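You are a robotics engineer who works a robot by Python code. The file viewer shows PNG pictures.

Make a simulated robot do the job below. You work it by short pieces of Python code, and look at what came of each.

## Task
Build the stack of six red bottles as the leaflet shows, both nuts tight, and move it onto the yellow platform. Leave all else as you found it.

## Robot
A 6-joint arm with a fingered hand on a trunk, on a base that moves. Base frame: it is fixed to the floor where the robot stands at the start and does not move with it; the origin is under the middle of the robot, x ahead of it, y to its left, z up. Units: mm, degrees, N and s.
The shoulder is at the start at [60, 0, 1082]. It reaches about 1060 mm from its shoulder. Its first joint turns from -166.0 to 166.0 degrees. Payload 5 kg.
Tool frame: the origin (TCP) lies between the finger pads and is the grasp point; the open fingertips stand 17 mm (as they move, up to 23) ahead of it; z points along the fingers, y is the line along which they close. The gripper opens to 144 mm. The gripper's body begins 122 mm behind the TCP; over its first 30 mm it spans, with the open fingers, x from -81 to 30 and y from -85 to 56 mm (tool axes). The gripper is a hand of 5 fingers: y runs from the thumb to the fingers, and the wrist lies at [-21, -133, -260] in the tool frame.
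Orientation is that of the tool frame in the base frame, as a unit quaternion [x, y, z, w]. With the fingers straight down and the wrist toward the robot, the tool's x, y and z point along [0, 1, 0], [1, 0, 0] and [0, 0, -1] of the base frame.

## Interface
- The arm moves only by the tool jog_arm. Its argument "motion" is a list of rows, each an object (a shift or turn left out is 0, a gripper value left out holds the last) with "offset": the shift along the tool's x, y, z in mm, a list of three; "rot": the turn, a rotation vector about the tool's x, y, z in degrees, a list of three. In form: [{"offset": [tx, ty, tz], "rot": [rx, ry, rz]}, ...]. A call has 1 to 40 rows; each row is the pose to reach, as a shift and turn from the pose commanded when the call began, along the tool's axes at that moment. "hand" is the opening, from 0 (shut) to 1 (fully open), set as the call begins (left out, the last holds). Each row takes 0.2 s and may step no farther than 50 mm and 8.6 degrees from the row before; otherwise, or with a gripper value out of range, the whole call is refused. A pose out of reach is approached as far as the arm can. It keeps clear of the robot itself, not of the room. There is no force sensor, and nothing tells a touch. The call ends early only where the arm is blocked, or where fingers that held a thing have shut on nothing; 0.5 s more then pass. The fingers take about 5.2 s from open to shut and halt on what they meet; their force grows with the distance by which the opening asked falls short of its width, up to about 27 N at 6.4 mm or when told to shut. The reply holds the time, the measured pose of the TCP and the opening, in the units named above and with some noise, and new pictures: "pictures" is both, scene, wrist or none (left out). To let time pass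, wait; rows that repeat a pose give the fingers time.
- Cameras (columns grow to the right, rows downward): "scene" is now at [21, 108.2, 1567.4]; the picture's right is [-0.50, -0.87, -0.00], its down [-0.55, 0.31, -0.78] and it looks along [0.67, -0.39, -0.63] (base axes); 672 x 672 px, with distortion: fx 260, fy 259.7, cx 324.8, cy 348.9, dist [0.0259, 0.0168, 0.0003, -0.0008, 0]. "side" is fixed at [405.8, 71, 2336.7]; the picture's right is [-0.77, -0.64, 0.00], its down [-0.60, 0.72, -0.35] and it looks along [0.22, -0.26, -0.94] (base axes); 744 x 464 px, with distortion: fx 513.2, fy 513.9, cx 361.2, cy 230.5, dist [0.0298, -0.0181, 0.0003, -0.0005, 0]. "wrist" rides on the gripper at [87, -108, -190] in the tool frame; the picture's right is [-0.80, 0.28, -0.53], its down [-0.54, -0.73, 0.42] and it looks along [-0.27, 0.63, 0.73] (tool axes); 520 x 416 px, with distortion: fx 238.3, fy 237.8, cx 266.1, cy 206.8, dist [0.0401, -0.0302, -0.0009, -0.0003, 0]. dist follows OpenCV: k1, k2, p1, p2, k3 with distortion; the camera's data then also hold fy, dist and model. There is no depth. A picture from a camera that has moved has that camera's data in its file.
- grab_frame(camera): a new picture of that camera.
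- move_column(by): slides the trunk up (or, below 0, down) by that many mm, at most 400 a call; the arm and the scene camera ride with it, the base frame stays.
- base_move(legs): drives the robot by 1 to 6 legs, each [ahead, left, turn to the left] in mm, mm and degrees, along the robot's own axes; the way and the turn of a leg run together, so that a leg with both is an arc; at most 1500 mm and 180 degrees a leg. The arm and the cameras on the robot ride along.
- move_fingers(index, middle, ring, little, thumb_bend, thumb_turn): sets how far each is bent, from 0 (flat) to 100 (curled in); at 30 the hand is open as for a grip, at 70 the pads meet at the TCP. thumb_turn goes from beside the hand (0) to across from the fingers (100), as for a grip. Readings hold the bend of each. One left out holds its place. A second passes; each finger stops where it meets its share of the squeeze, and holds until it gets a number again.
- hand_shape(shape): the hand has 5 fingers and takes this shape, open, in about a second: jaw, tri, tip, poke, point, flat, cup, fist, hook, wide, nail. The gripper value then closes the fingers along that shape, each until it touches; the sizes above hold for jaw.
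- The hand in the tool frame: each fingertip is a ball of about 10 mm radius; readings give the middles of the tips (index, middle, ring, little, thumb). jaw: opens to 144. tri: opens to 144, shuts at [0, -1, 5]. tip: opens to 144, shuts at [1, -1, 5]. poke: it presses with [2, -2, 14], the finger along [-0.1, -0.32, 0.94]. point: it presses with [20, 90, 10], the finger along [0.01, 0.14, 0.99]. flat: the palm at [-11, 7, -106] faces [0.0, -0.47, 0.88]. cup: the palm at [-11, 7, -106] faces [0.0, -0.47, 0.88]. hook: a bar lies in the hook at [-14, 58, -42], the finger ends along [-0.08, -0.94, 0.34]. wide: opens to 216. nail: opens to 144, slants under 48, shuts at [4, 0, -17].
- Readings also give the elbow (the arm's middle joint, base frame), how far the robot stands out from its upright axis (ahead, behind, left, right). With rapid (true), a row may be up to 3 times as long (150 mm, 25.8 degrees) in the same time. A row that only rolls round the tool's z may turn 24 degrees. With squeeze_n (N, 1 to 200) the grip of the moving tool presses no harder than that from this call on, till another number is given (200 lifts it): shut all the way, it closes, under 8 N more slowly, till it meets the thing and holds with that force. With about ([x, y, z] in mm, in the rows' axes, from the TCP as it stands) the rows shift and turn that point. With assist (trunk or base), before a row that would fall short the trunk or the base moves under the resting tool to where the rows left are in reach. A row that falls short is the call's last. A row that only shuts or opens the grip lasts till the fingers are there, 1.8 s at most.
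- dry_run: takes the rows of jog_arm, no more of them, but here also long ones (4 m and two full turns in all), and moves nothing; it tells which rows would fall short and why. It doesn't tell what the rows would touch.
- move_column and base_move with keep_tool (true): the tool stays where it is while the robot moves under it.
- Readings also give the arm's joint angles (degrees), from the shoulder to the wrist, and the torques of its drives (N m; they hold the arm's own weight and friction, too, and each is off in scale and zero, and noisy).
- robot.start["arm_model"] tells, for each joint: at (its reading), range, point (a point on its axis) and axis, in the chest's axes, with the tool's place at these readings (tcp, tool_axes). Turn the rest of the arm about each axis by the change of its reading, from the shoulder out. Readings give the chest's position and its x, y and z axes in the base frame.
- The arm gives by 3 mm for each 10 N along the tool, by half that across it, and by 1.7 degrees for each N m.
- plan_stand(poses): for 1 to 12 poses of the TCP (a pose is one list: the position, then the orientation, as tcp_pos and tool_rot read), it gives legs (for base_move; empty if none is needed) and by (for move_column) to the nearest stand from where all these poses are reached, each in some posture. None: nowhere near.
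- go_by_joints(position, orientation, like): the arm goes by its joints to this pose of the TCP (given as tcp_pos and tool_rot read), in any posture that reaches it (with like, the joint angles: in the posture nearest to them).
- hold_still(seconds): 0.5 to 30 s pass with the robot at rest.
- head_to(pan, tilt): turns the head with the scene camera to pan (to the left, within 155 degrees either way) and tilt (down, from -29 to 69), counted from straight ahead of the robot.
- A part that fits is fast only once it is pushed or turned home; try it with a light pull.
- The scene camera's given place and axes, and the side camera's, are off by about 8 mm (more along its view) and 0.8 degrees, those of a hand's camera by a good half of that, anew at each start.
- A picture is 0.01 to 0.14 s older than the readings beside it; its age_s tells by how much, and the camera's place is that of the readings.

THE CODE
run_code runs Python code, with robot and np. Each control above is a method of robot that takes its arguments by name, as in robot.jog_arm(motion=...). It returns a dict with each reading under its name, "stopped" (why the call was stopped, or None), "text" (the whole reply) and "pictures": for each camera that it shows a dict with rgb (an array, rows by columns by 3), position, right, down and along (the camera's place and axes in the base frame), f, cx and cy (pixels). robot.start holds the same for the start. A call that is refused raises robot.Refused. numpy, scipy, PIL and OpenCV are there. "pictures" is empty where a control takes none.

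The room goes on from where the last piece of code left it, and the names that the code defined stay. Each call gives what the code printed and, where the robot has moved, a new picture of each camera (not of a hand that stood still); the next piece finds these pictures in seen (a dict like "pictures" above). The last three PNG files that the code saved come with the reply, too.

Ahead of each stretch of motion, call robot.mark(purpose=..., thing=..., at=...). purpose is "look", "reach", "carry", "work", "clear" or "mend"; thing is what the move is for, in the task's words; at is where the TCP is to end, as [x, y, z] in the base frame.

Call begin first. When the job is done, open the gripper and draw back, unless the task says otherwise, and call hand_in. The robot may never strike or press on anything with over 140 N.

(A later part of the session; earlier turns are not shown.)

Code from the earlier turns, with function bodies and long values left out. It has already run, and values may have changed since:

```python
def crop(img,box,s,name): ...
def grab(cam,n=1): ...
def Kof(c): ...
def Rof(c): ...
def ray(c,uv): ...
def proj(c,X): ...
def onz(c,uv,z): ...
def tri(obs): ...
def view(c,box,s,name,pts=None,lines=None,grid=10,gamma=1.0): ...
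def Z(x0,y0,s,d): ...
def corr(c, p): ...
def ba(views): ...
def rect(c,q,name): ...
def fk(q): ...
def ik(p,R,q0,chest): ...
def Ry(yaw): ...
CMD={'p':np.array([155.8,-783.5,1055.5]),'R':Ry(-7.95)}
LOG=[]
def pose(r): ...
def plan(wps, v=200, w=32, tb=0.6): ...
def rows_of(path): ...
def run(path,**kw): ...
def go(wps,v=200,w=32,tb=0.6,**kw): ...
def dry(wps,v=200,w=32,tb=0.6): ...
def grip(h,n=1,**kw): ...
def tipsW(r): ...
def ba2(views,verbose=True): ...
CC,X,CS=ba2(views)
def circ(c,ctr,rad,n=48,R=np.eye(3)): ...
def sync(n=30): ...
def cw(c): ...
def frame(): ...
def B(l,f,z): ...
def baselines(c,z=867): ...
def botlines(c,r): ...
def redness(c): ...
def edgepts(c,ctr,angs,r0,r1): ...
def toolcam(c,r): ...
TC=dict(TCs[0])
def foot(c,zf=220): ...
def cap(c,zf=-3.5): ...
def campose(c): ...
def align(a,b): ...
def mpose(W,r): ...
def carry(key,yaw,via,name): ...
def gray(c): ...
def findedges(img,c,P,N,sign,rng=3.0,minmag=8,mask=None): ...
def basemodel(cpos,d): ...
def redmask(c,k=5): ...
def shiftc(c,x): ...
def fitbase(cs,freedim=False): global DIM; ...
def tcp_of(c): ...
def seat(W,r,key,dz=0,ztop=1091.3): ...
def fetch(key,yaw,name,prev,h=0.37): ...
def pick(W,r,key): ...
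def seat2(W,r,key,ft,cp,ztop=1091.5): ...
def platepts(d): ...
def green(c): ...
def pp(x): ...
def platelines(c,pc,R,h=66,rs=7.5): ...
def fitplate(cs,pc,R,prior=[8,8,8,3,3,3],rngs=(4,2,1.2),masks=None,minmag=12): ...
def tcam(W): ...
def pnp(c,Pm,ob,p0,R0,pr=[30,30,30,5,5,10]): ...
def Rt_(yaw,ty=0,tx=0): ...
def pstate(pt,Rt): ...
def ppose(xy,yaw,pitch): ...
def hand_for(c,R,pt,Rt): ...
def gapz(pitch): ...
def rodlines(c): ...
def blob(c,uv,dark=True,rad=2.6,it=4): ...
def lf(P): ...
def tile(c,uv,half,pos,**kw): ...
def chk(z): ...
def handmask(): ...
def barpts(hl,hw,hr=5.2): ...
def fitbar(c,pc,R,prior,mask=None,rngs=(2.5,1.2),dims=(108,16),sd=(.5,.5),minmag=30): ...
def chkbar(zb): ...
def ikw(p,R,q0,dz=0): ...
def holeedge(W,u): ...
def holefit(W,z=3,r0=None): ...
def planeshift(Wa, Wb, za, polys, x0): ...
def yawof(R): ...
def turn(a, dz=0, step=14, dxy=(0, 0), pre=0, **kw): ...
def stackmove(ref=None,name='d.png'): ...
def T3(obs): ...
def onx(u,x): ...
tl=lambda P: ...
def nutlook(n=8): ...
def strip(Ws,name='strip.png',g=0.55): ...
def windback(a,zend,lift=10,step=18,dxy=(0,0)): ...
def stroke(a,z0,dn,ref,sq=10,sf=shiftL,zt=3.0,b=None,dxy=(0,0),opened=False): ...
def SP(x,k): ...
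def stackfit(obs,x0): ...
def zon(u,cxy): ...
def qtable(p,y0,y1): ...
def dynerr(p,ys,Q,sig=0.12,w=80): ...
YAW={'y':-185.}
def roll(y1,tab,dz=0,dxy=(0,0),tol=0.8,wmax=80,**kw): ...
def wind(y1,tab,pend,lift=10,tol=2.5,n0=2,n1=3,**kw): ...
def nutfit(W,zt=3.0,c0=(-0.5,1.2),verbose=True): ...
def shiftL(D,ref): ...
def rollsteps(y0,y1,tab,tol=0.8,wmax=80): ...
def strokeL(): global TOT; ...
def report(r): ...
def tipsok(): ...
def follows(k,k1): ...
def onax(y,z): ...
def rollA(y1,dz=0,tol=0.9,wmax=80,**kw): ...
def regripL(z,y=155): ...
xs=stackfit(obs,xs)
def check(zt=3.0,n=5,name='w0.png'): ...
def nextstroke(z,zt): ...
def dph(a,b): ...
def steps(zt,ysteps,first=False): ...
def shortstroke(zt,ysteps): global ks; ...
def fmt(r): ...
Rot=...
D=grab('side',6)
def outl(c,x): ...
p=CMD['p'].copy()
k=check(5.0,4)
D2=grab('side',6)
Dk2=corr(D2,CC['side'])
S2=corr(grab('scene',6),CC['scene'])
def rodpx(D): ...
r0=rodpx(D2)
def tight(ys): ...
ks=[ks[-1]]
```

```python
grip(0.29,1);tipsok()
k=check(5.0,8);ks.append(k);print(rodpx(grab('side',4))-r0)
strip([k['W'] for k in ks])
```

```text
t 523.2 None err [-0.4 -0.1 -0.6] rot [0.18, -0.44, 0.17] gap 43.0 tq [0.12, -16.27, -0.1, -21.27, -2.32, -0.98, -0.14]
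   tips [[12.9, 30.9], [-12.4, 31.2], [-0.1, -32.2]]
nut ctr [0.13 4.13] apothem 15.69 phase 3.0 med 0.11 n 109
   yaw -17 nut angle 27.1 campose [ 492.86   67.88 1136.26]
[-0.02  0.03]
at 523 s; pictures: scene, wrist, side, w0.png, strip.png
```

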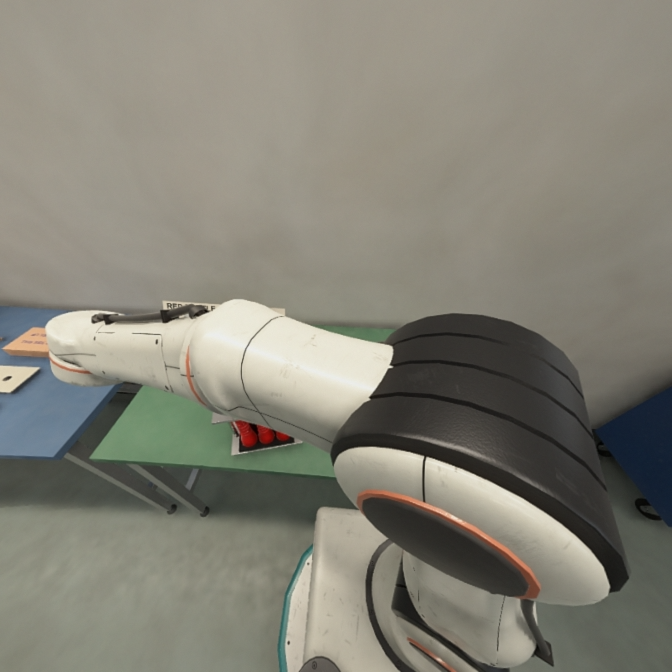

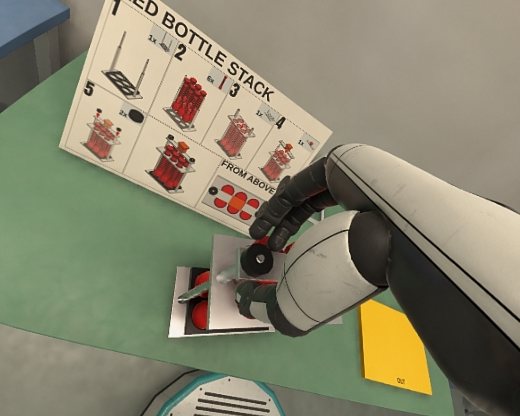

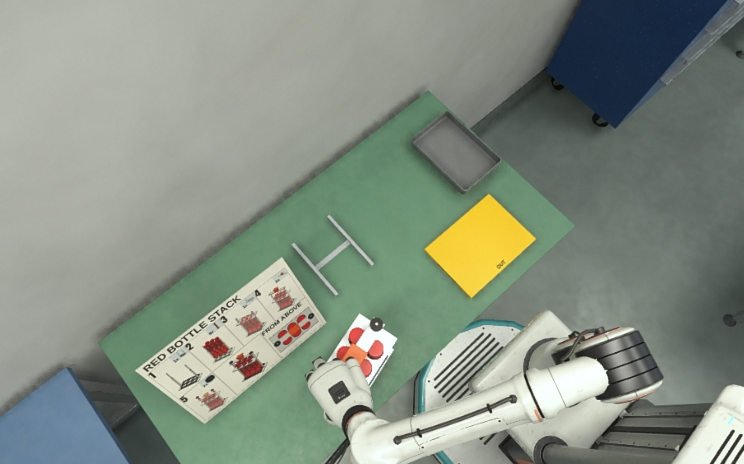

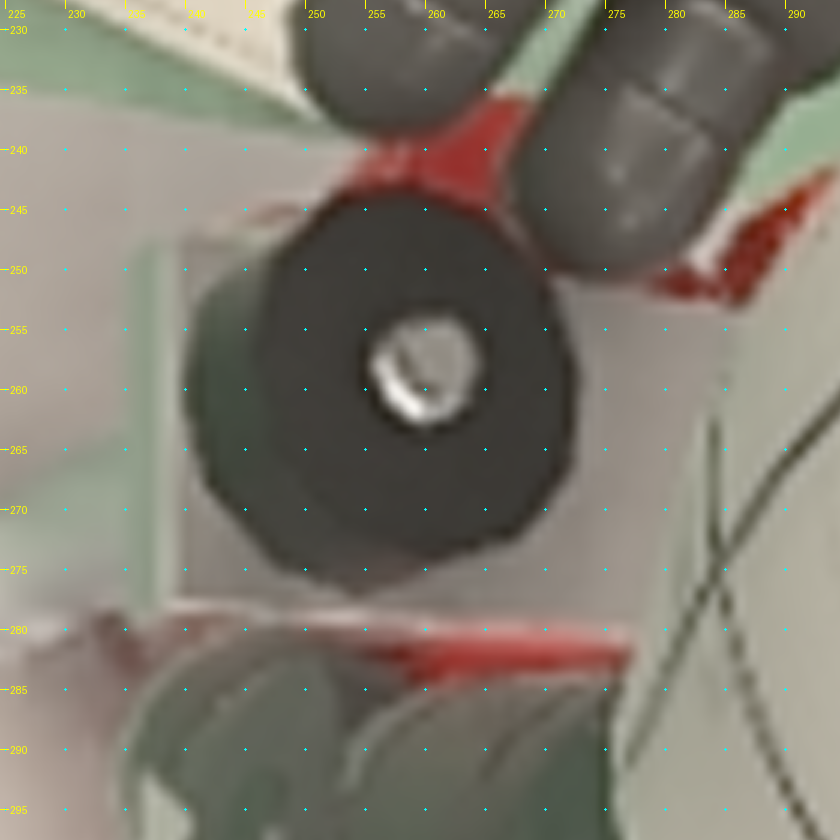

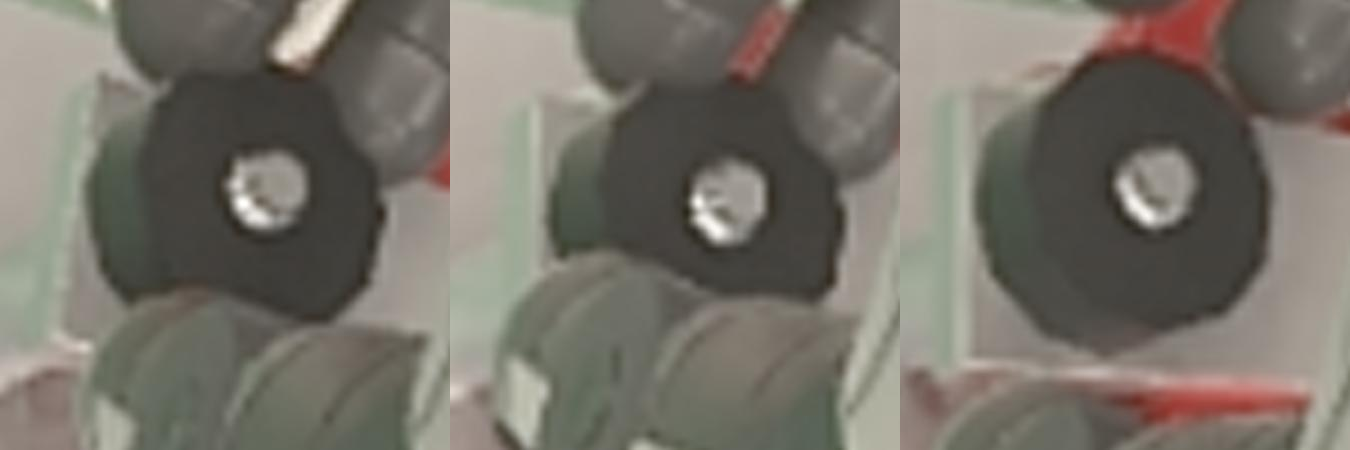

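```python
TILT=Rot.from_euler('x',-4,degrees=True).as_matrix()
TC0=TC
TCt=dict(TC)
for k_ in ('position','right','down','along'): TCt[k_]=TILT@np.array(TC[k_])
def checkt(zt=3.0,n=6,name='w0.png'):
    global TC
    W=grab('wrist',n);TC=TCt
    try: c,ph,m=nutfit(W,zt,(-1,2.5))
    finally: TC=TC0
    cp,cR=campose(W);ym=yawof(cR@TILT.T)
    print('   yaw',round(YAW['y']),round(ym,1),'nut angle %.1f'%((ph-ym+7.15)%30),'campose',cp)
    view(W,(225,228,295,298),12,name,grid=5,gamma=0.6);return dict(W=W,c=c,ph=ph,m=m,sh=0)
print('ref',(ks[-1]['ph']-yawof(campose(ks[-1]['W'])[1])+7.15)%30)
p0=CMD['p'].copy();p1=np.array([494.3,69.3,1135.6])
path=[]
for f in (0.12,0.32,0.53,0.74,0.92,1.0):
    path.append((p0+(p1-p0)*f**2+[0,0,2*np.sin(np.pi*f)],Ry(-17+39*f)@Rot.from_euler('x',-4*f,degrees=True).as_matrix()))
print(robot.dry_run(motion=rows_of(path))['text'])
robot.mark(purpose='work',thing='left nut',at=p1.tolist())
run(path);YAW['y']=22;tipsok()
k=checkt(3.0);ks=[k];print(rodpx(grab('side',4))-r0)
```

```text
ref 27.03744004551873
every row is in reach
fingertips at the last pose, as now bent (base frame): [[519.0, 91.0, 1131.0], [528.0, 69.0, 1131.0], [493.0, 30.0, 1215.0], [497.0, 13.0, 1222.0], [465.0, 56.0, 1129.0]]
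t 525.0 None err [-0.1 -0.9  0.5] rot [0.03, -0.37, 0.11] gap 43.0 tq [-0.22, -14.1, -0.42, -23.53, -1.41, -1.87, -0.09]
   tips [[12.9, 30.9], [-12.4, 31.2], [-0.1, -32.2]]
nut ctr [-1.97  3.61] apothem 15.58 phase 13.2 med 0.11 n 109
   yaw 22 22.1 nut angle 28.2 campose [ 494.71   67.78 1135.24]
[-0.01  0.05]
at 525 s; pictures: scene, wrist, side, w0.png
```

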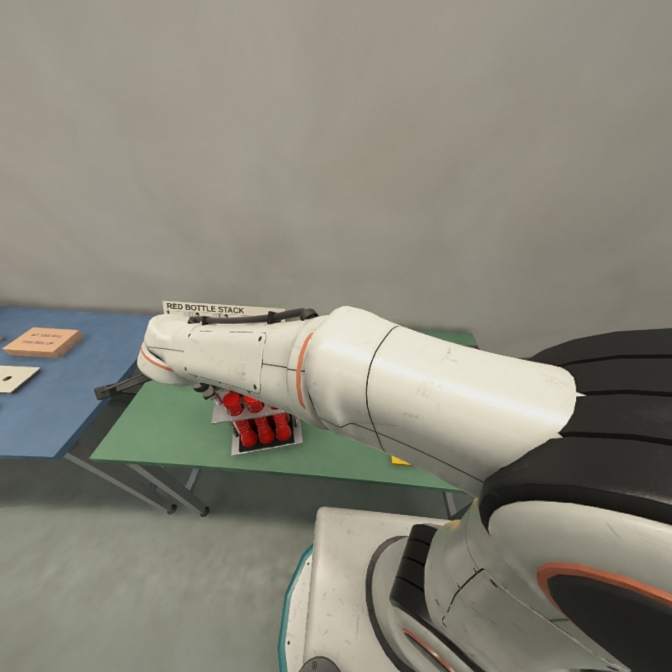

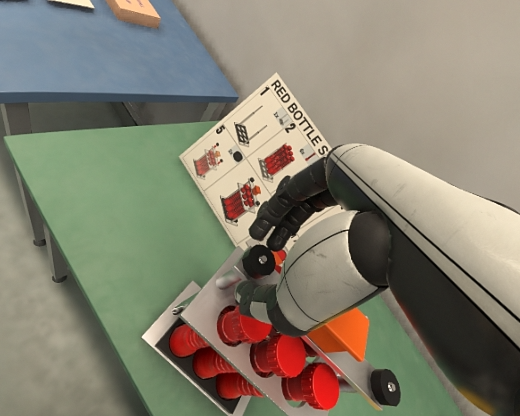

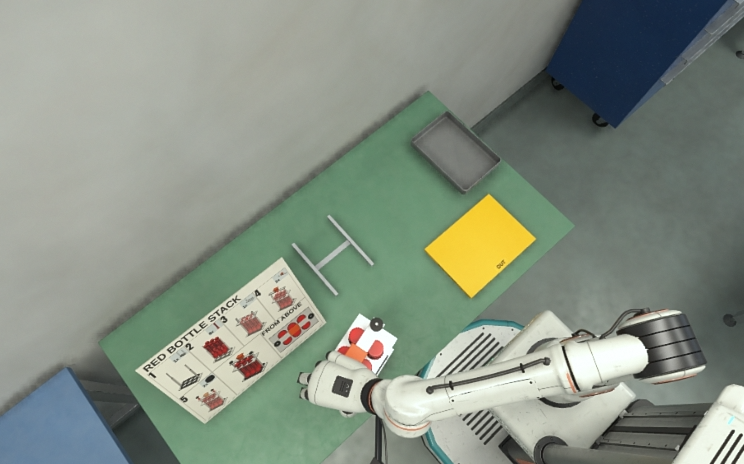

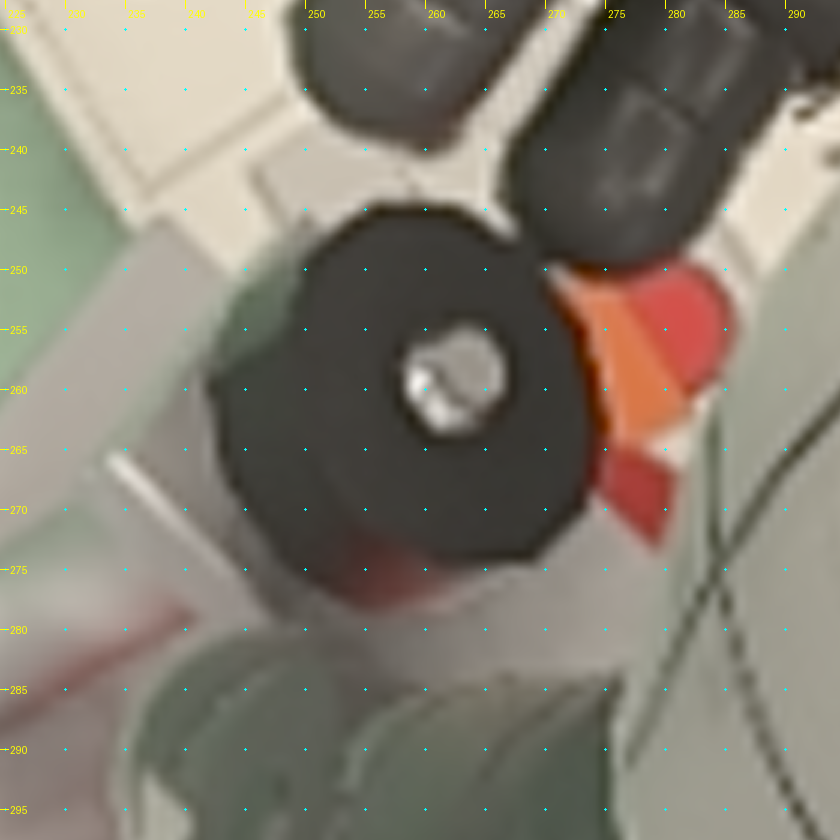

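```python
grip(0.0,1,squeeze_n=200);ok=tipsok()
k=checkt(3.0,6,'w1.png');ks.append(k);print(rodpx(grab('side',3))-r0)
def tight(ys):
    for y in ys:
        y0=YAW['y'];p=CMD['p'].copy()
        run([(p,Ry(y0+(y-y0)*k/3)@TILT) for k in (1,2,3)]);YAW['y']=y;ok=tipsok()
        k=checkt(3.0,6);d=dph(k,ks[-1]);dr=rodpx(grab('side',2))-r0;print('   dph',round(d,1),'rod px',dr);ks.append(k)
        if not ok or abs(d)>4 or np.linalg.norm(dr)>1: print('STOP');return False
    return True
if ok: print(tight((14,6,-2,-10)))
strip([k['W'] for k in ks])
```

```text
t 526.7 None err [ 0.4 -1.3  0.2] rot [0.03, -0.37, 0.11] gap 21.3 tq [0.15, -13.87, -0.33, -22.62, -1.34, -1.5, -0.21]
   tips [[12.7, 18.2], [-12.7, 19.8], [-0.3, -21.9]]
nut ctr [-1.57  3.57] apothem 15.48 phase 16.2 med 0.36 n 97
   yaw 22 22.2 nut angle 1.2 campose [ 495.53   67.33 1135.43]
[-0.    0.04]
t 527.8 None err [ 0.4  0.1 -1.1] rot [0.2, -0.39, 0.31] gap 20.6 tq [1.0, -14.17, -0.31, -22.18, -1.74, -0.68, -0.2]
   tips [[12.8, 18.0], [-12.0, 21.8], [-2.7, -22.6]]
nut ctr [-2.52  4.04] apothem 15.69 phase 4.3 med 0.24 n 107
   yaw 14 14.4 nut angle 27.1 campose [ 494.13   68.18 1134.97]
   dph -11.9 rod px [-0.01  0.04]
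STOP
False
at 528 s; pictures: scene, wrist, side, w1.png, w0.png, strip.png
```

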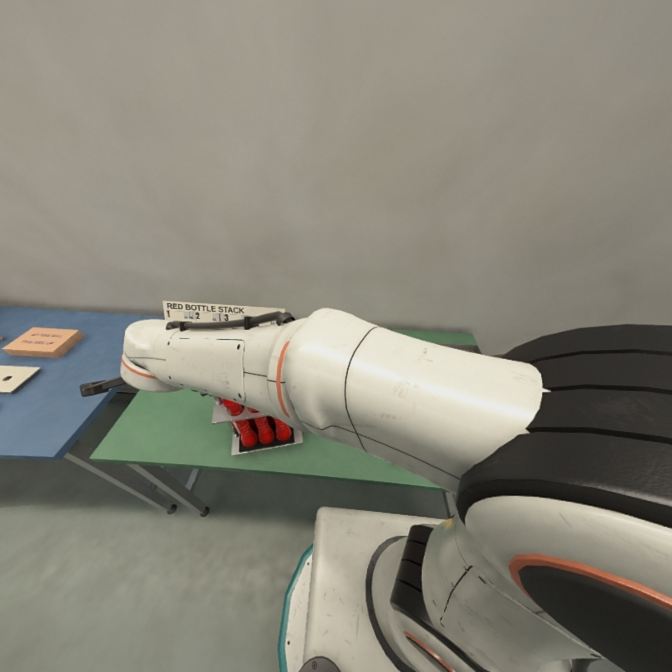

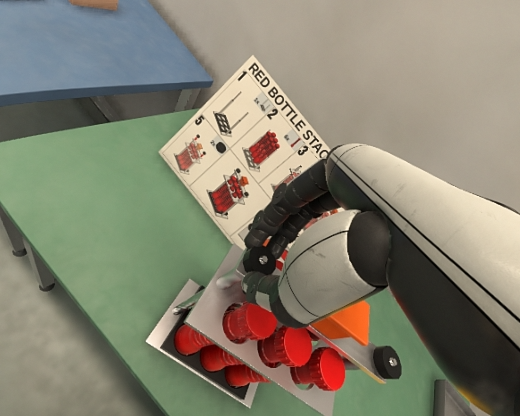

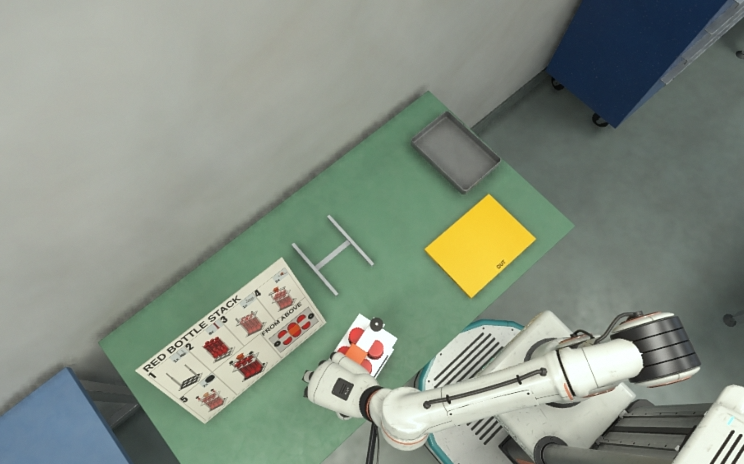

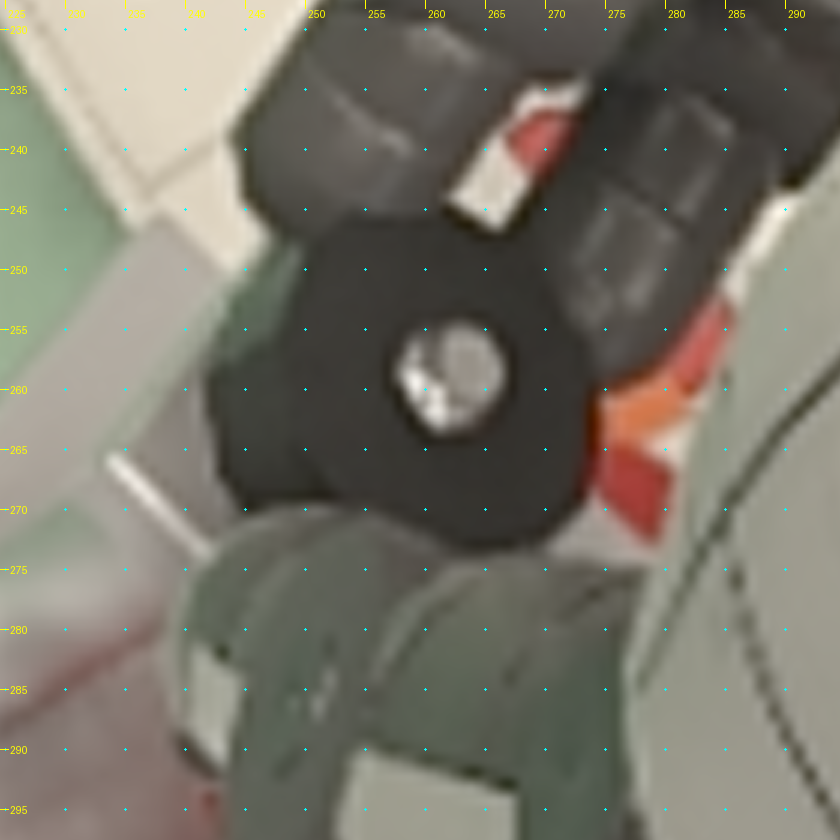

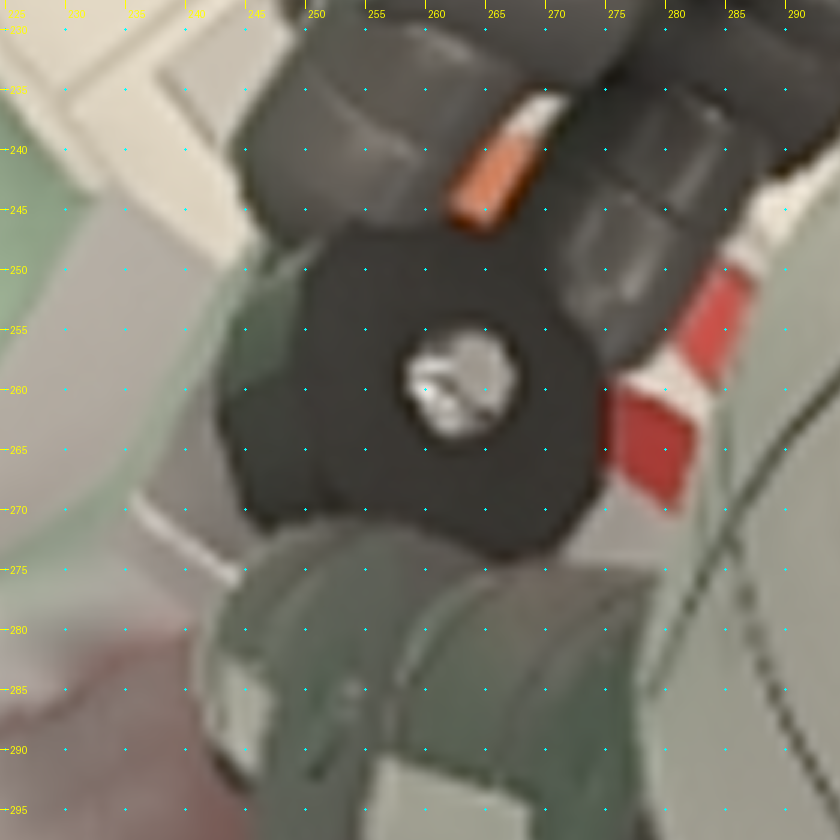

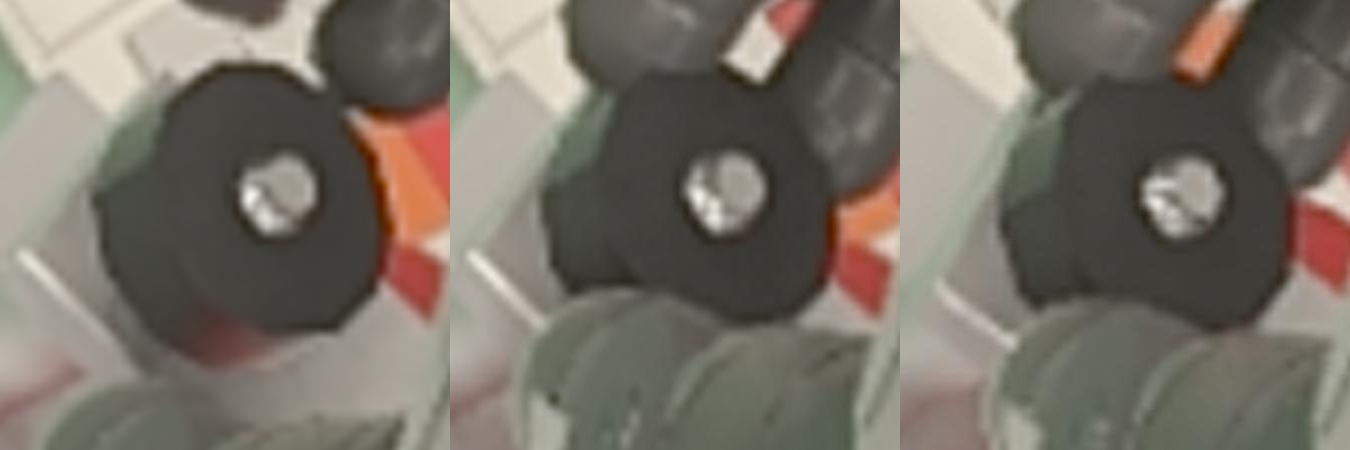

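```python
print(tight((6,)));strip([k['W'] for k in ks])
```

```text
t 528.7 None err [-0.9  0.9 -0.5] rot [0.2, -0.62, 0.74] gap 20.8 tq [2.14, -14.94, -0.22, -21.1, -2.3, 0.48, -0.12]
   tips [[12.9, 16.7], [-12.0, 21.8], [-5.1, -20.9]]
nut ctr [-3.72  4.64] apothem 15.68 phase 0.0 med 0.32 n 110
   yaw 6 6.8 nut angle 0.4 campose [ 493.89   69.82 1134.79]
   dph -4.3 rod px [ 0.08 -0.12]
STOP
False
at 529 s; pictures: scene, wrist, side, w0.png, strip.png
```

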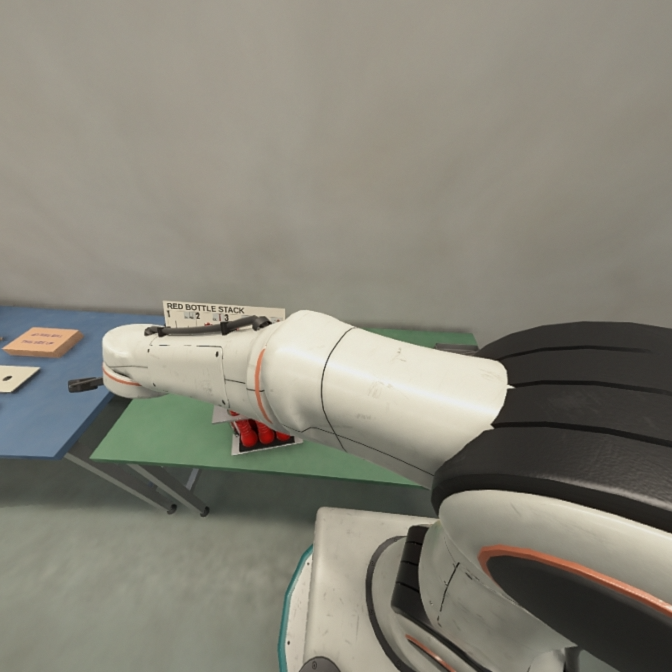

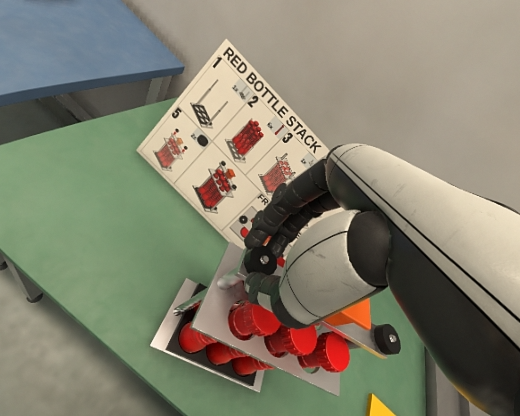

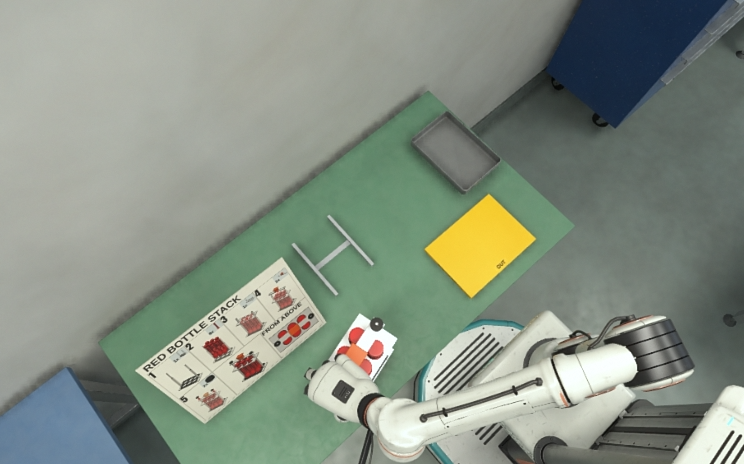

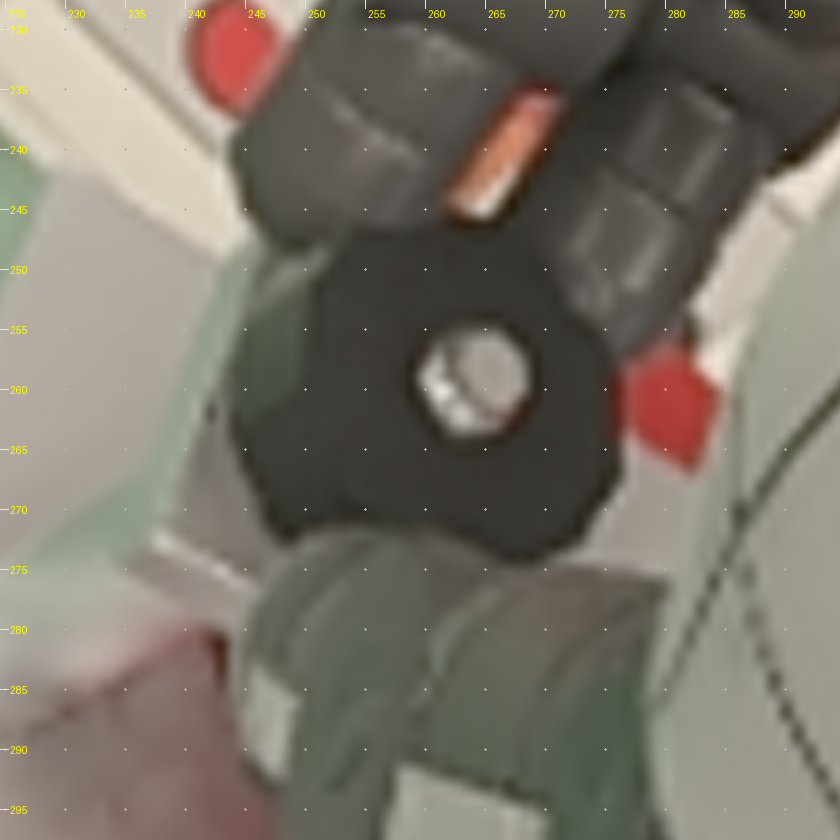

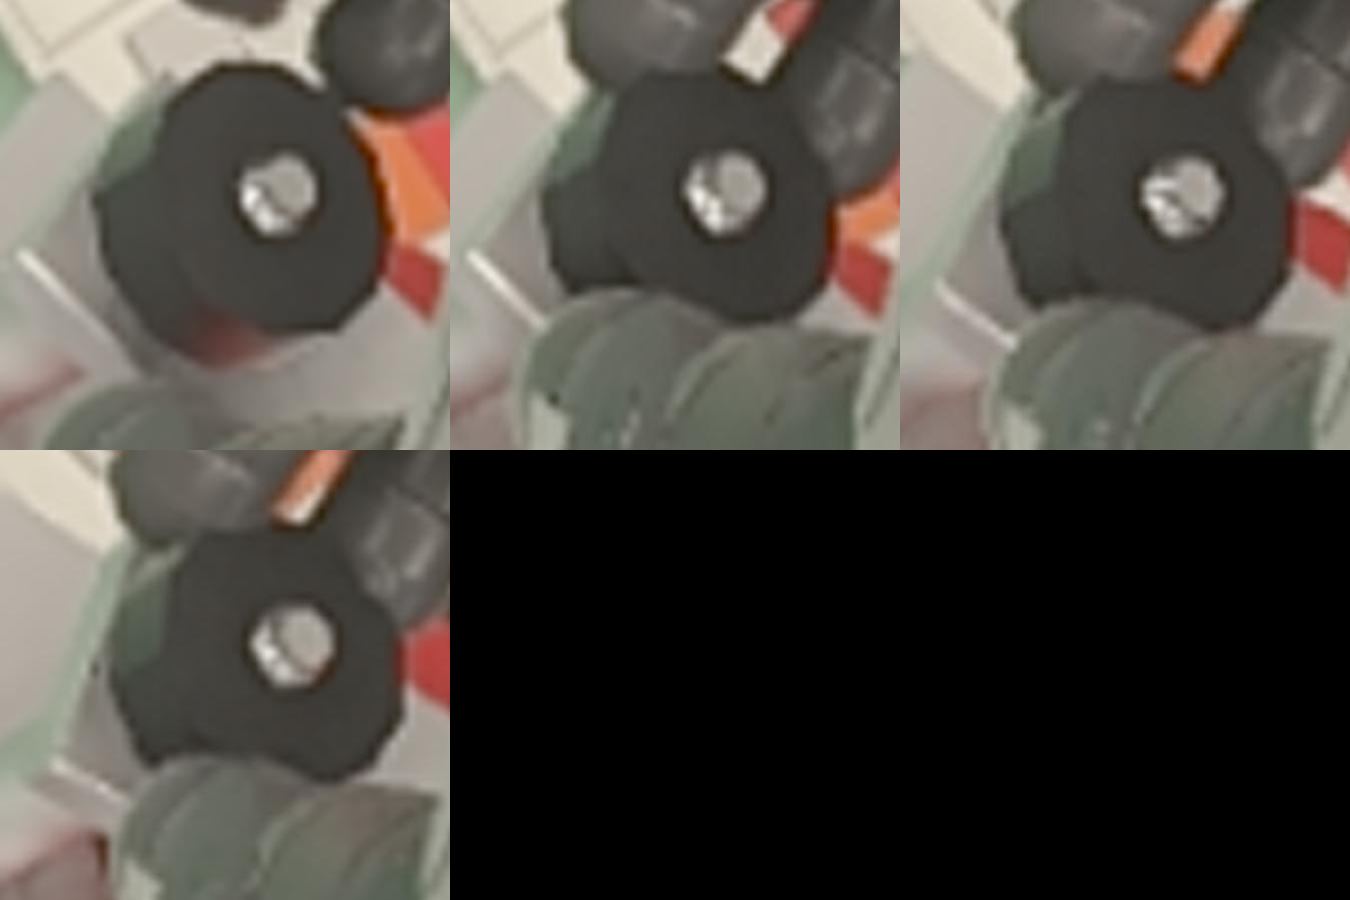

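```python
print(tight((1,)));strip([k['W'] for k in ks])
```

```text
t 529.6 None err [ 1.4  0.1 -0.1] rot [-0.07, -0.38, 1.02] gap 20.0 tq [1.29, -15.24, -0.25, -20.1, -1.8, 1.28, -0.06]
   tips [[12.9, 16.7], [-11.7, 22.2], [-5.1, -20.9]]
nut ctr [-3.94  4.68] apothem 15.63 phase 26.9 med 0.17 n 109
   yaw 1 2.0 nut angle 2.1 campose [ 493.99   68.95 1135.04]
   dph -3.1 rod px [1.05 0.03]
STOP
False
at 530 s; pictures: scene, wrist, side, w0.png, strip.png
```

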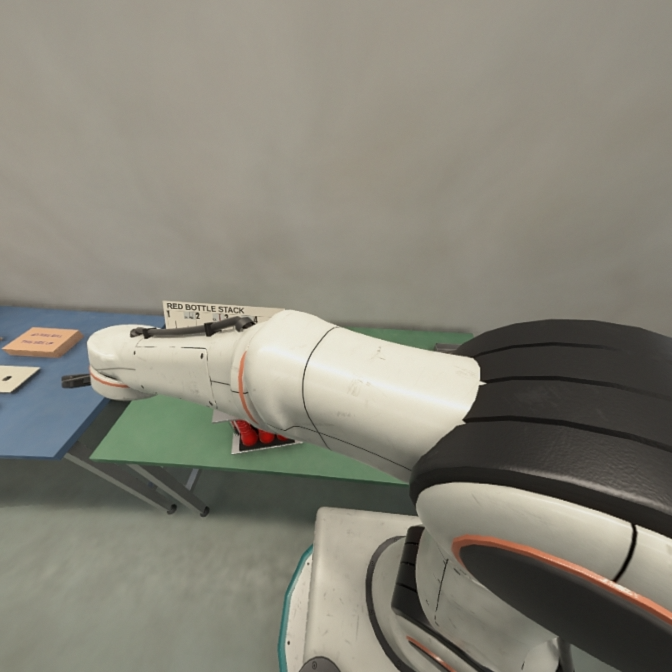

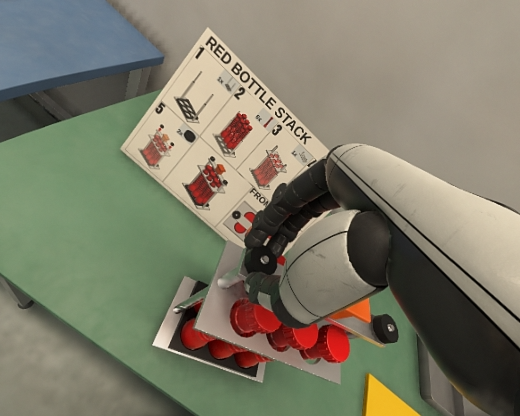

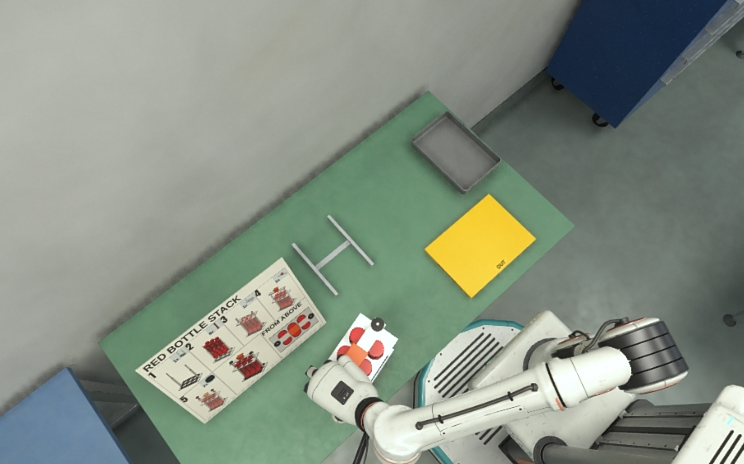

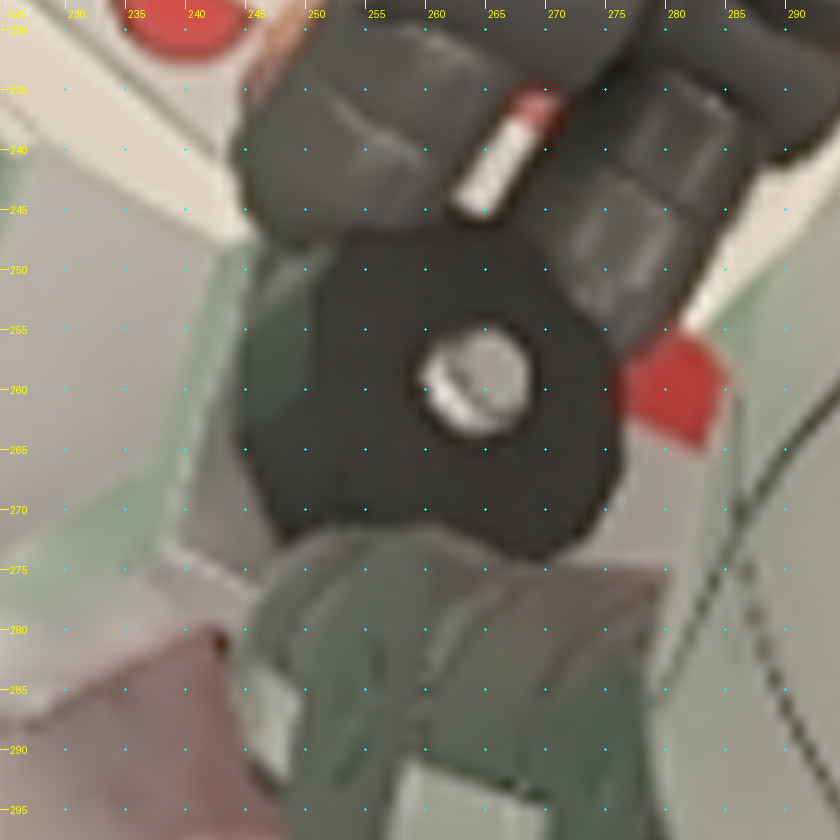

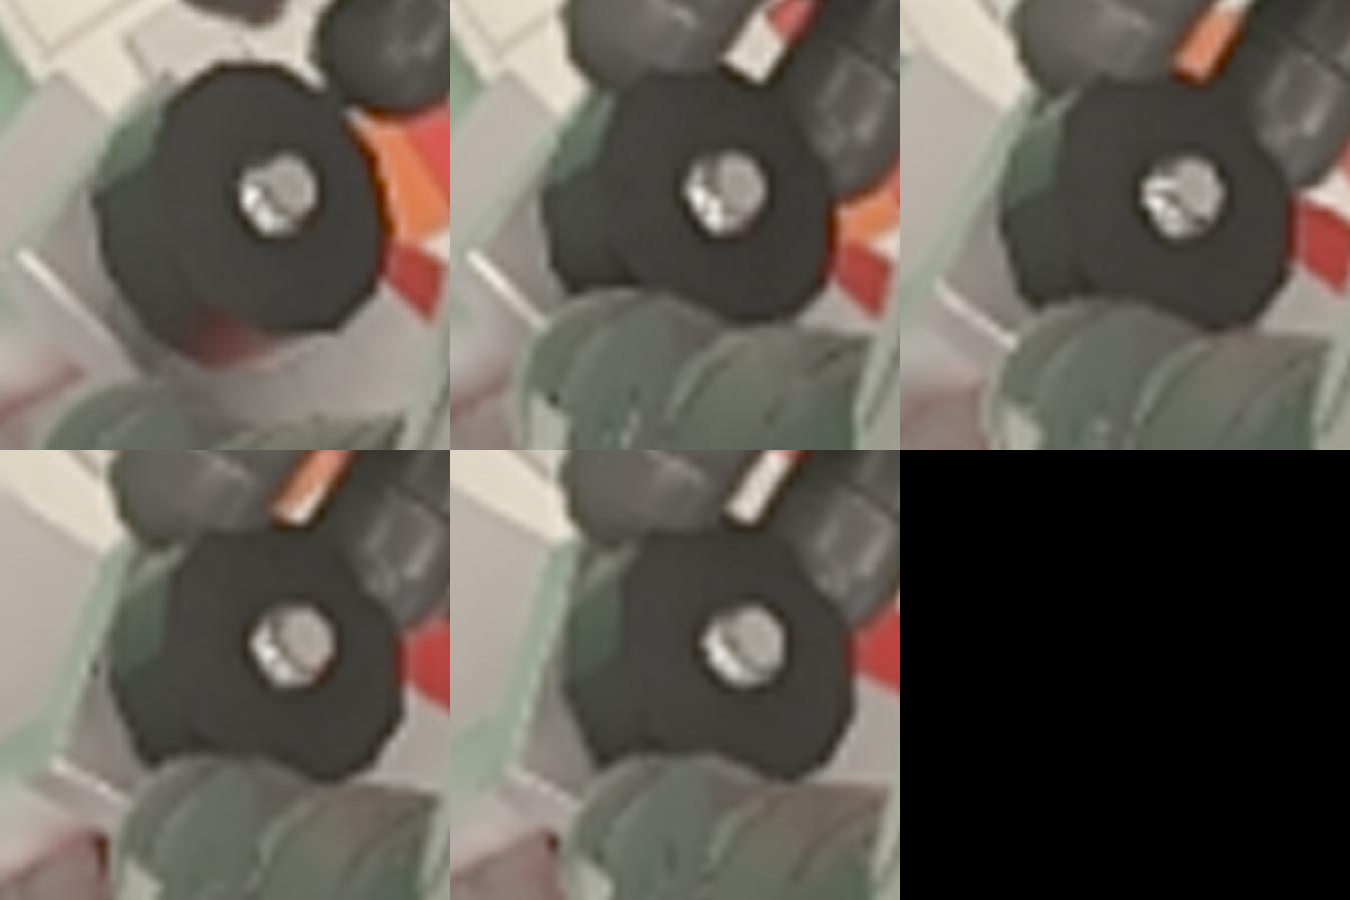

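```python
robot.mark(purpose='clear',thing='left nut',at=CMD['p'].tolist())
grip(0.42,1);tipsok()
k=checkt(3.0,8);D=grab('side',8);S=grab('scene',8);W=k['W'];print(rodpx(D)-r0)
Dk=corr(D,CC['side']);Sk=corr(S,CC['scene']);Wk=cw(W)
view(Dk,(310,300,420,400),9,'a.png',lines=outl(Dk,xs))
view(Sk,(200,380,320,470),9,'b.png',lines=outl(Sk,xs))
view(Wk,(140,220,420,400),4,'c.png',lines=outl(Wk,xs))
for p,R,r in LOG:
    if r['time_s']<300 and r['shape']=='tri' and r['time_s']>240: print(round(yawof(R)),fmt(r),r['joint torques'][:4])
```

```text
t 531.3 None err [ 0.3 -2.   0.4] rot [-0.21, -0.22, 0.37] gap 60.9 tq [-0.4, -14.77, -0.1, -22.22, -2.13, -1.14, -0.1]
   tips [[11.7, 39.5], [-11.7, 41.6], [0.2, -41.6]]
nut ctr [-1.07  5.72] apothem 15.63 phase 25.7 med 0.09 n 108
   yaw 1 1.3 nut angle 1.5 campose [ 493.67   67.41 1134.2 ]
[ 0.2  -0.19]
20 (243.4, [838.8, -233.5, 907.8], 49.1, [[11.4, 32.9], [-11.7, 34.1], [0.1, -34.3]], [0.5, -1.86, -0.11], -48.9) [-0.5, -24.42, -0.71, -20.58]
20 (245.0, [838.2, -233.1, 866.8], 49.1, [[11.4, 32.9], [-11.7, 34.1], [0.1, -34.3]], [0.4, -1.52, -0.08], -56.9) [-0.23, -23.33, -0.13, -19.24]
20 (247.1, [838.1, -233.4, 867.0], 22.6, [[11.4, 18.4], [-11.4, 19.2], [-0.7, -25.5]], [0.4, -1.39, -0.18], -56.6) [-0.56, -23.69, -0.28, -18.16]
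140 (251.6, [524.9, -86.3, 1187.2], 21.2, [[12.5, 18.1], [-11.4, 19.2], [1.1, -25.6]], [1.8, 2.84, -0.13], -162.7) [0.15, -17.69, -0.4, -20.15]
140 (253.2, [523.7, -86.9, 1158.8], 21.3, [[12.3, 19.0], [-11.9, 18.9], [0.5, -24.5]], [1.97, 2.63, -0.12], -161.9) [-0.05, -18.1, -0.23, -19.09]
140 (254.4, [524.9, -87.7, 1154.5], 21.5, [[12.3, 19.0], [-12.0, 20.0], [0.5, -24.5]], [1.76, 2.35, -0.08], -162.0) [-0.04, -18.29, -0.13, -19.29]
140 (255.2, [524.3, -86.8, 1150.5], 21.5, [[12.3, 19.0], [-12.0, 20.0], [0.5, -24.5]], [1.84, 2.33, -0.13], -161.9) [0.08, -17.84, -0.19, -19.08]
140 (256.2, [523.2, -87.4, 1145.6], 22.4, [[12.3, 19.0], [-13.4, 18.5], [0.5, -24.5]], [1.81, 2.33, -0.12], -161.8) [-0.05, -18.04, -0.45, -18.94]
140 (257.3, [523.1, -87.8, 1142.9], 22.4, [[12.3, 19.0], [-13.4, 18.5], [0.5, -24.5]], [1.21, 2.17, -0.09], -161.8) [0.78, -17.77, -0.16, -19.53]
140 (258.4, [523.4, -87.5, 1141.9], 21.7, [[12.5, 18.2], [-12.2, 19.4], [0.5, -24.5]], [1.12, 1.37, -0.2], -161.5) [-0.37, -15.68, -0.31, -16.79]
50 (260.4, [524.2, -87.8, 1141.6], 22.6, [[11.5, 17.6], [-12.6, 18.5], [-1.4, -24.1]], [0.47, -1.41, -0.16], -56.1) [0.19, -10.22, -0.38, -20.52]
-60 (262.7, [524.3, -87.3, 1140.4], 22.6, [[11.5, 17.6], [-11.5, 19.3], [0.0, -23.1]], [-1.84, -0.2, -0.13], 86.4) [0.24, -14.07, -0.26, -17.58]
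-115 (264.1, [524.6, -89.8, 1139.3], 22.5, [[11.5, 17.6], [-11.5, 19.3], [0.0, -24.7]], [-0.68, 0.35, -0.16], 103.0) [-0.26, -16.17, -0.36, -15.71]
175 (265.9, [523.6, -87.2, 1140.2], 22.1, [[11.5, 17.6], [-11.5, 19.3], [-0.5, -24.2]], [0.76, 1.06, -0.28], 160.1) [0.11, -17.22, -0.28, -16.2]
175 (267.4, [524.0, -86.5, 1137.9], 41.0, [[12.1, 30.5], [-12.1, 29.6], [0.9, -31.5]], [1.06, 2.56, -0.07], 160.1) [-0.15, -20.11, -0.18, -17.83]
140 (272.2, [524.1, -86.9, 1138.7], 40.2, [[12.8, 30.3], [-12.3, 30.7], [0.3, -31.1]], [1.76, 3.02, -0.06], -161.7) [-1.0, -17.47, -0.49, -18.07]
140 (276.1, [592.2, -114.8, 1137.4], 41.0, [[13.0, 30.8], [-12.3, 30.7], [0.3, -31.1]], [1.8, 2.64, -0.02], -167.7) [-0.13, -21.16, -0.25, -18.63]
45 (279.6, [522.6, -88.2, 1138.6], 40.8, [[13.0, 29.9], [-12.3, 30.7], [0.3, -31.1]], [0.81, -1.84, -0.09], -46.5) [-0.23, -10.63, -0.4, -23.5]
45 (281.3, [522.3, -88.2, 1138.4], 22.3, [[12.1, 20.0], [-13.1, 20.9], [0.0, -23.5]], [0.68, -2.14, -0.11], -46.7) [-0.07, -10.87, 0.02, -24.47]
-60 (283.7, [523.8, -85.8, 1139.7], 20.5, [[13.2, 19.3], [-12.1, 19.9], [-0.3, -23.1]], [-2.33, 0.1, -0.11], 87.3) [0.83, -15.37, -0.39, -18.47]
-180 (286.0, [523.3, -88.0, 1137.3], 23.9, [[13.0, 19.3], [-12.1, 19.9], [-0.2, -23.4]], [0.88, 2.63, -0.08], 153.9) [-0.6, -19.71, -0.17, -17.41]
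-180 (287.5, [524.1, -88.7, 1137.8], 39.9, [[12.3, 30.0], [-11.8, 29.3], [-0.4, -31.0]], [0.88, 2.53, -0.08], 153.8) [-0.18, -20.03, -0.25, -18.01]
45 (291.1, [524.0, -88.1, 1138.7], 39.5, [[12.6, 29.5], [-11.8, 29.3], [-0.4, -31.0]], [0.75, -1.71, -0.09], -46.3) [-0.17, -10.59, -0.14, -23.38]
45 (292.6, [523.2, -85.9, 1137.7], 23.0, [[12.1, 19.6], [-12.1, 19.1], [0.0, -24.3]], [0.68, -1.49, -0.14], -46.3) [0.64, -11.09, -0.38, -21.96]
-180 (296.4, [522.3, -86.8, 1137.4], 22.6, [[12.8, 19.0], [-13.1, 19.1], [0.0, -24.3]], [0.82, 2.36, -0.09], 154.1) [0.23, -19.55, -0.14, -18.52]
-180 (297.9, [522.1, -87.5, 1136.9], 39.6, [[13.2, 29.7], [-13.0, 30.7], [0.4, -30.6]], [0.91, 2.46, -0.14], 154.1) [-0.26, -20.14, -0.28, -18.19]
at 531 s; pictures: scene, wrist, side, a.png, b.png, c.png
```

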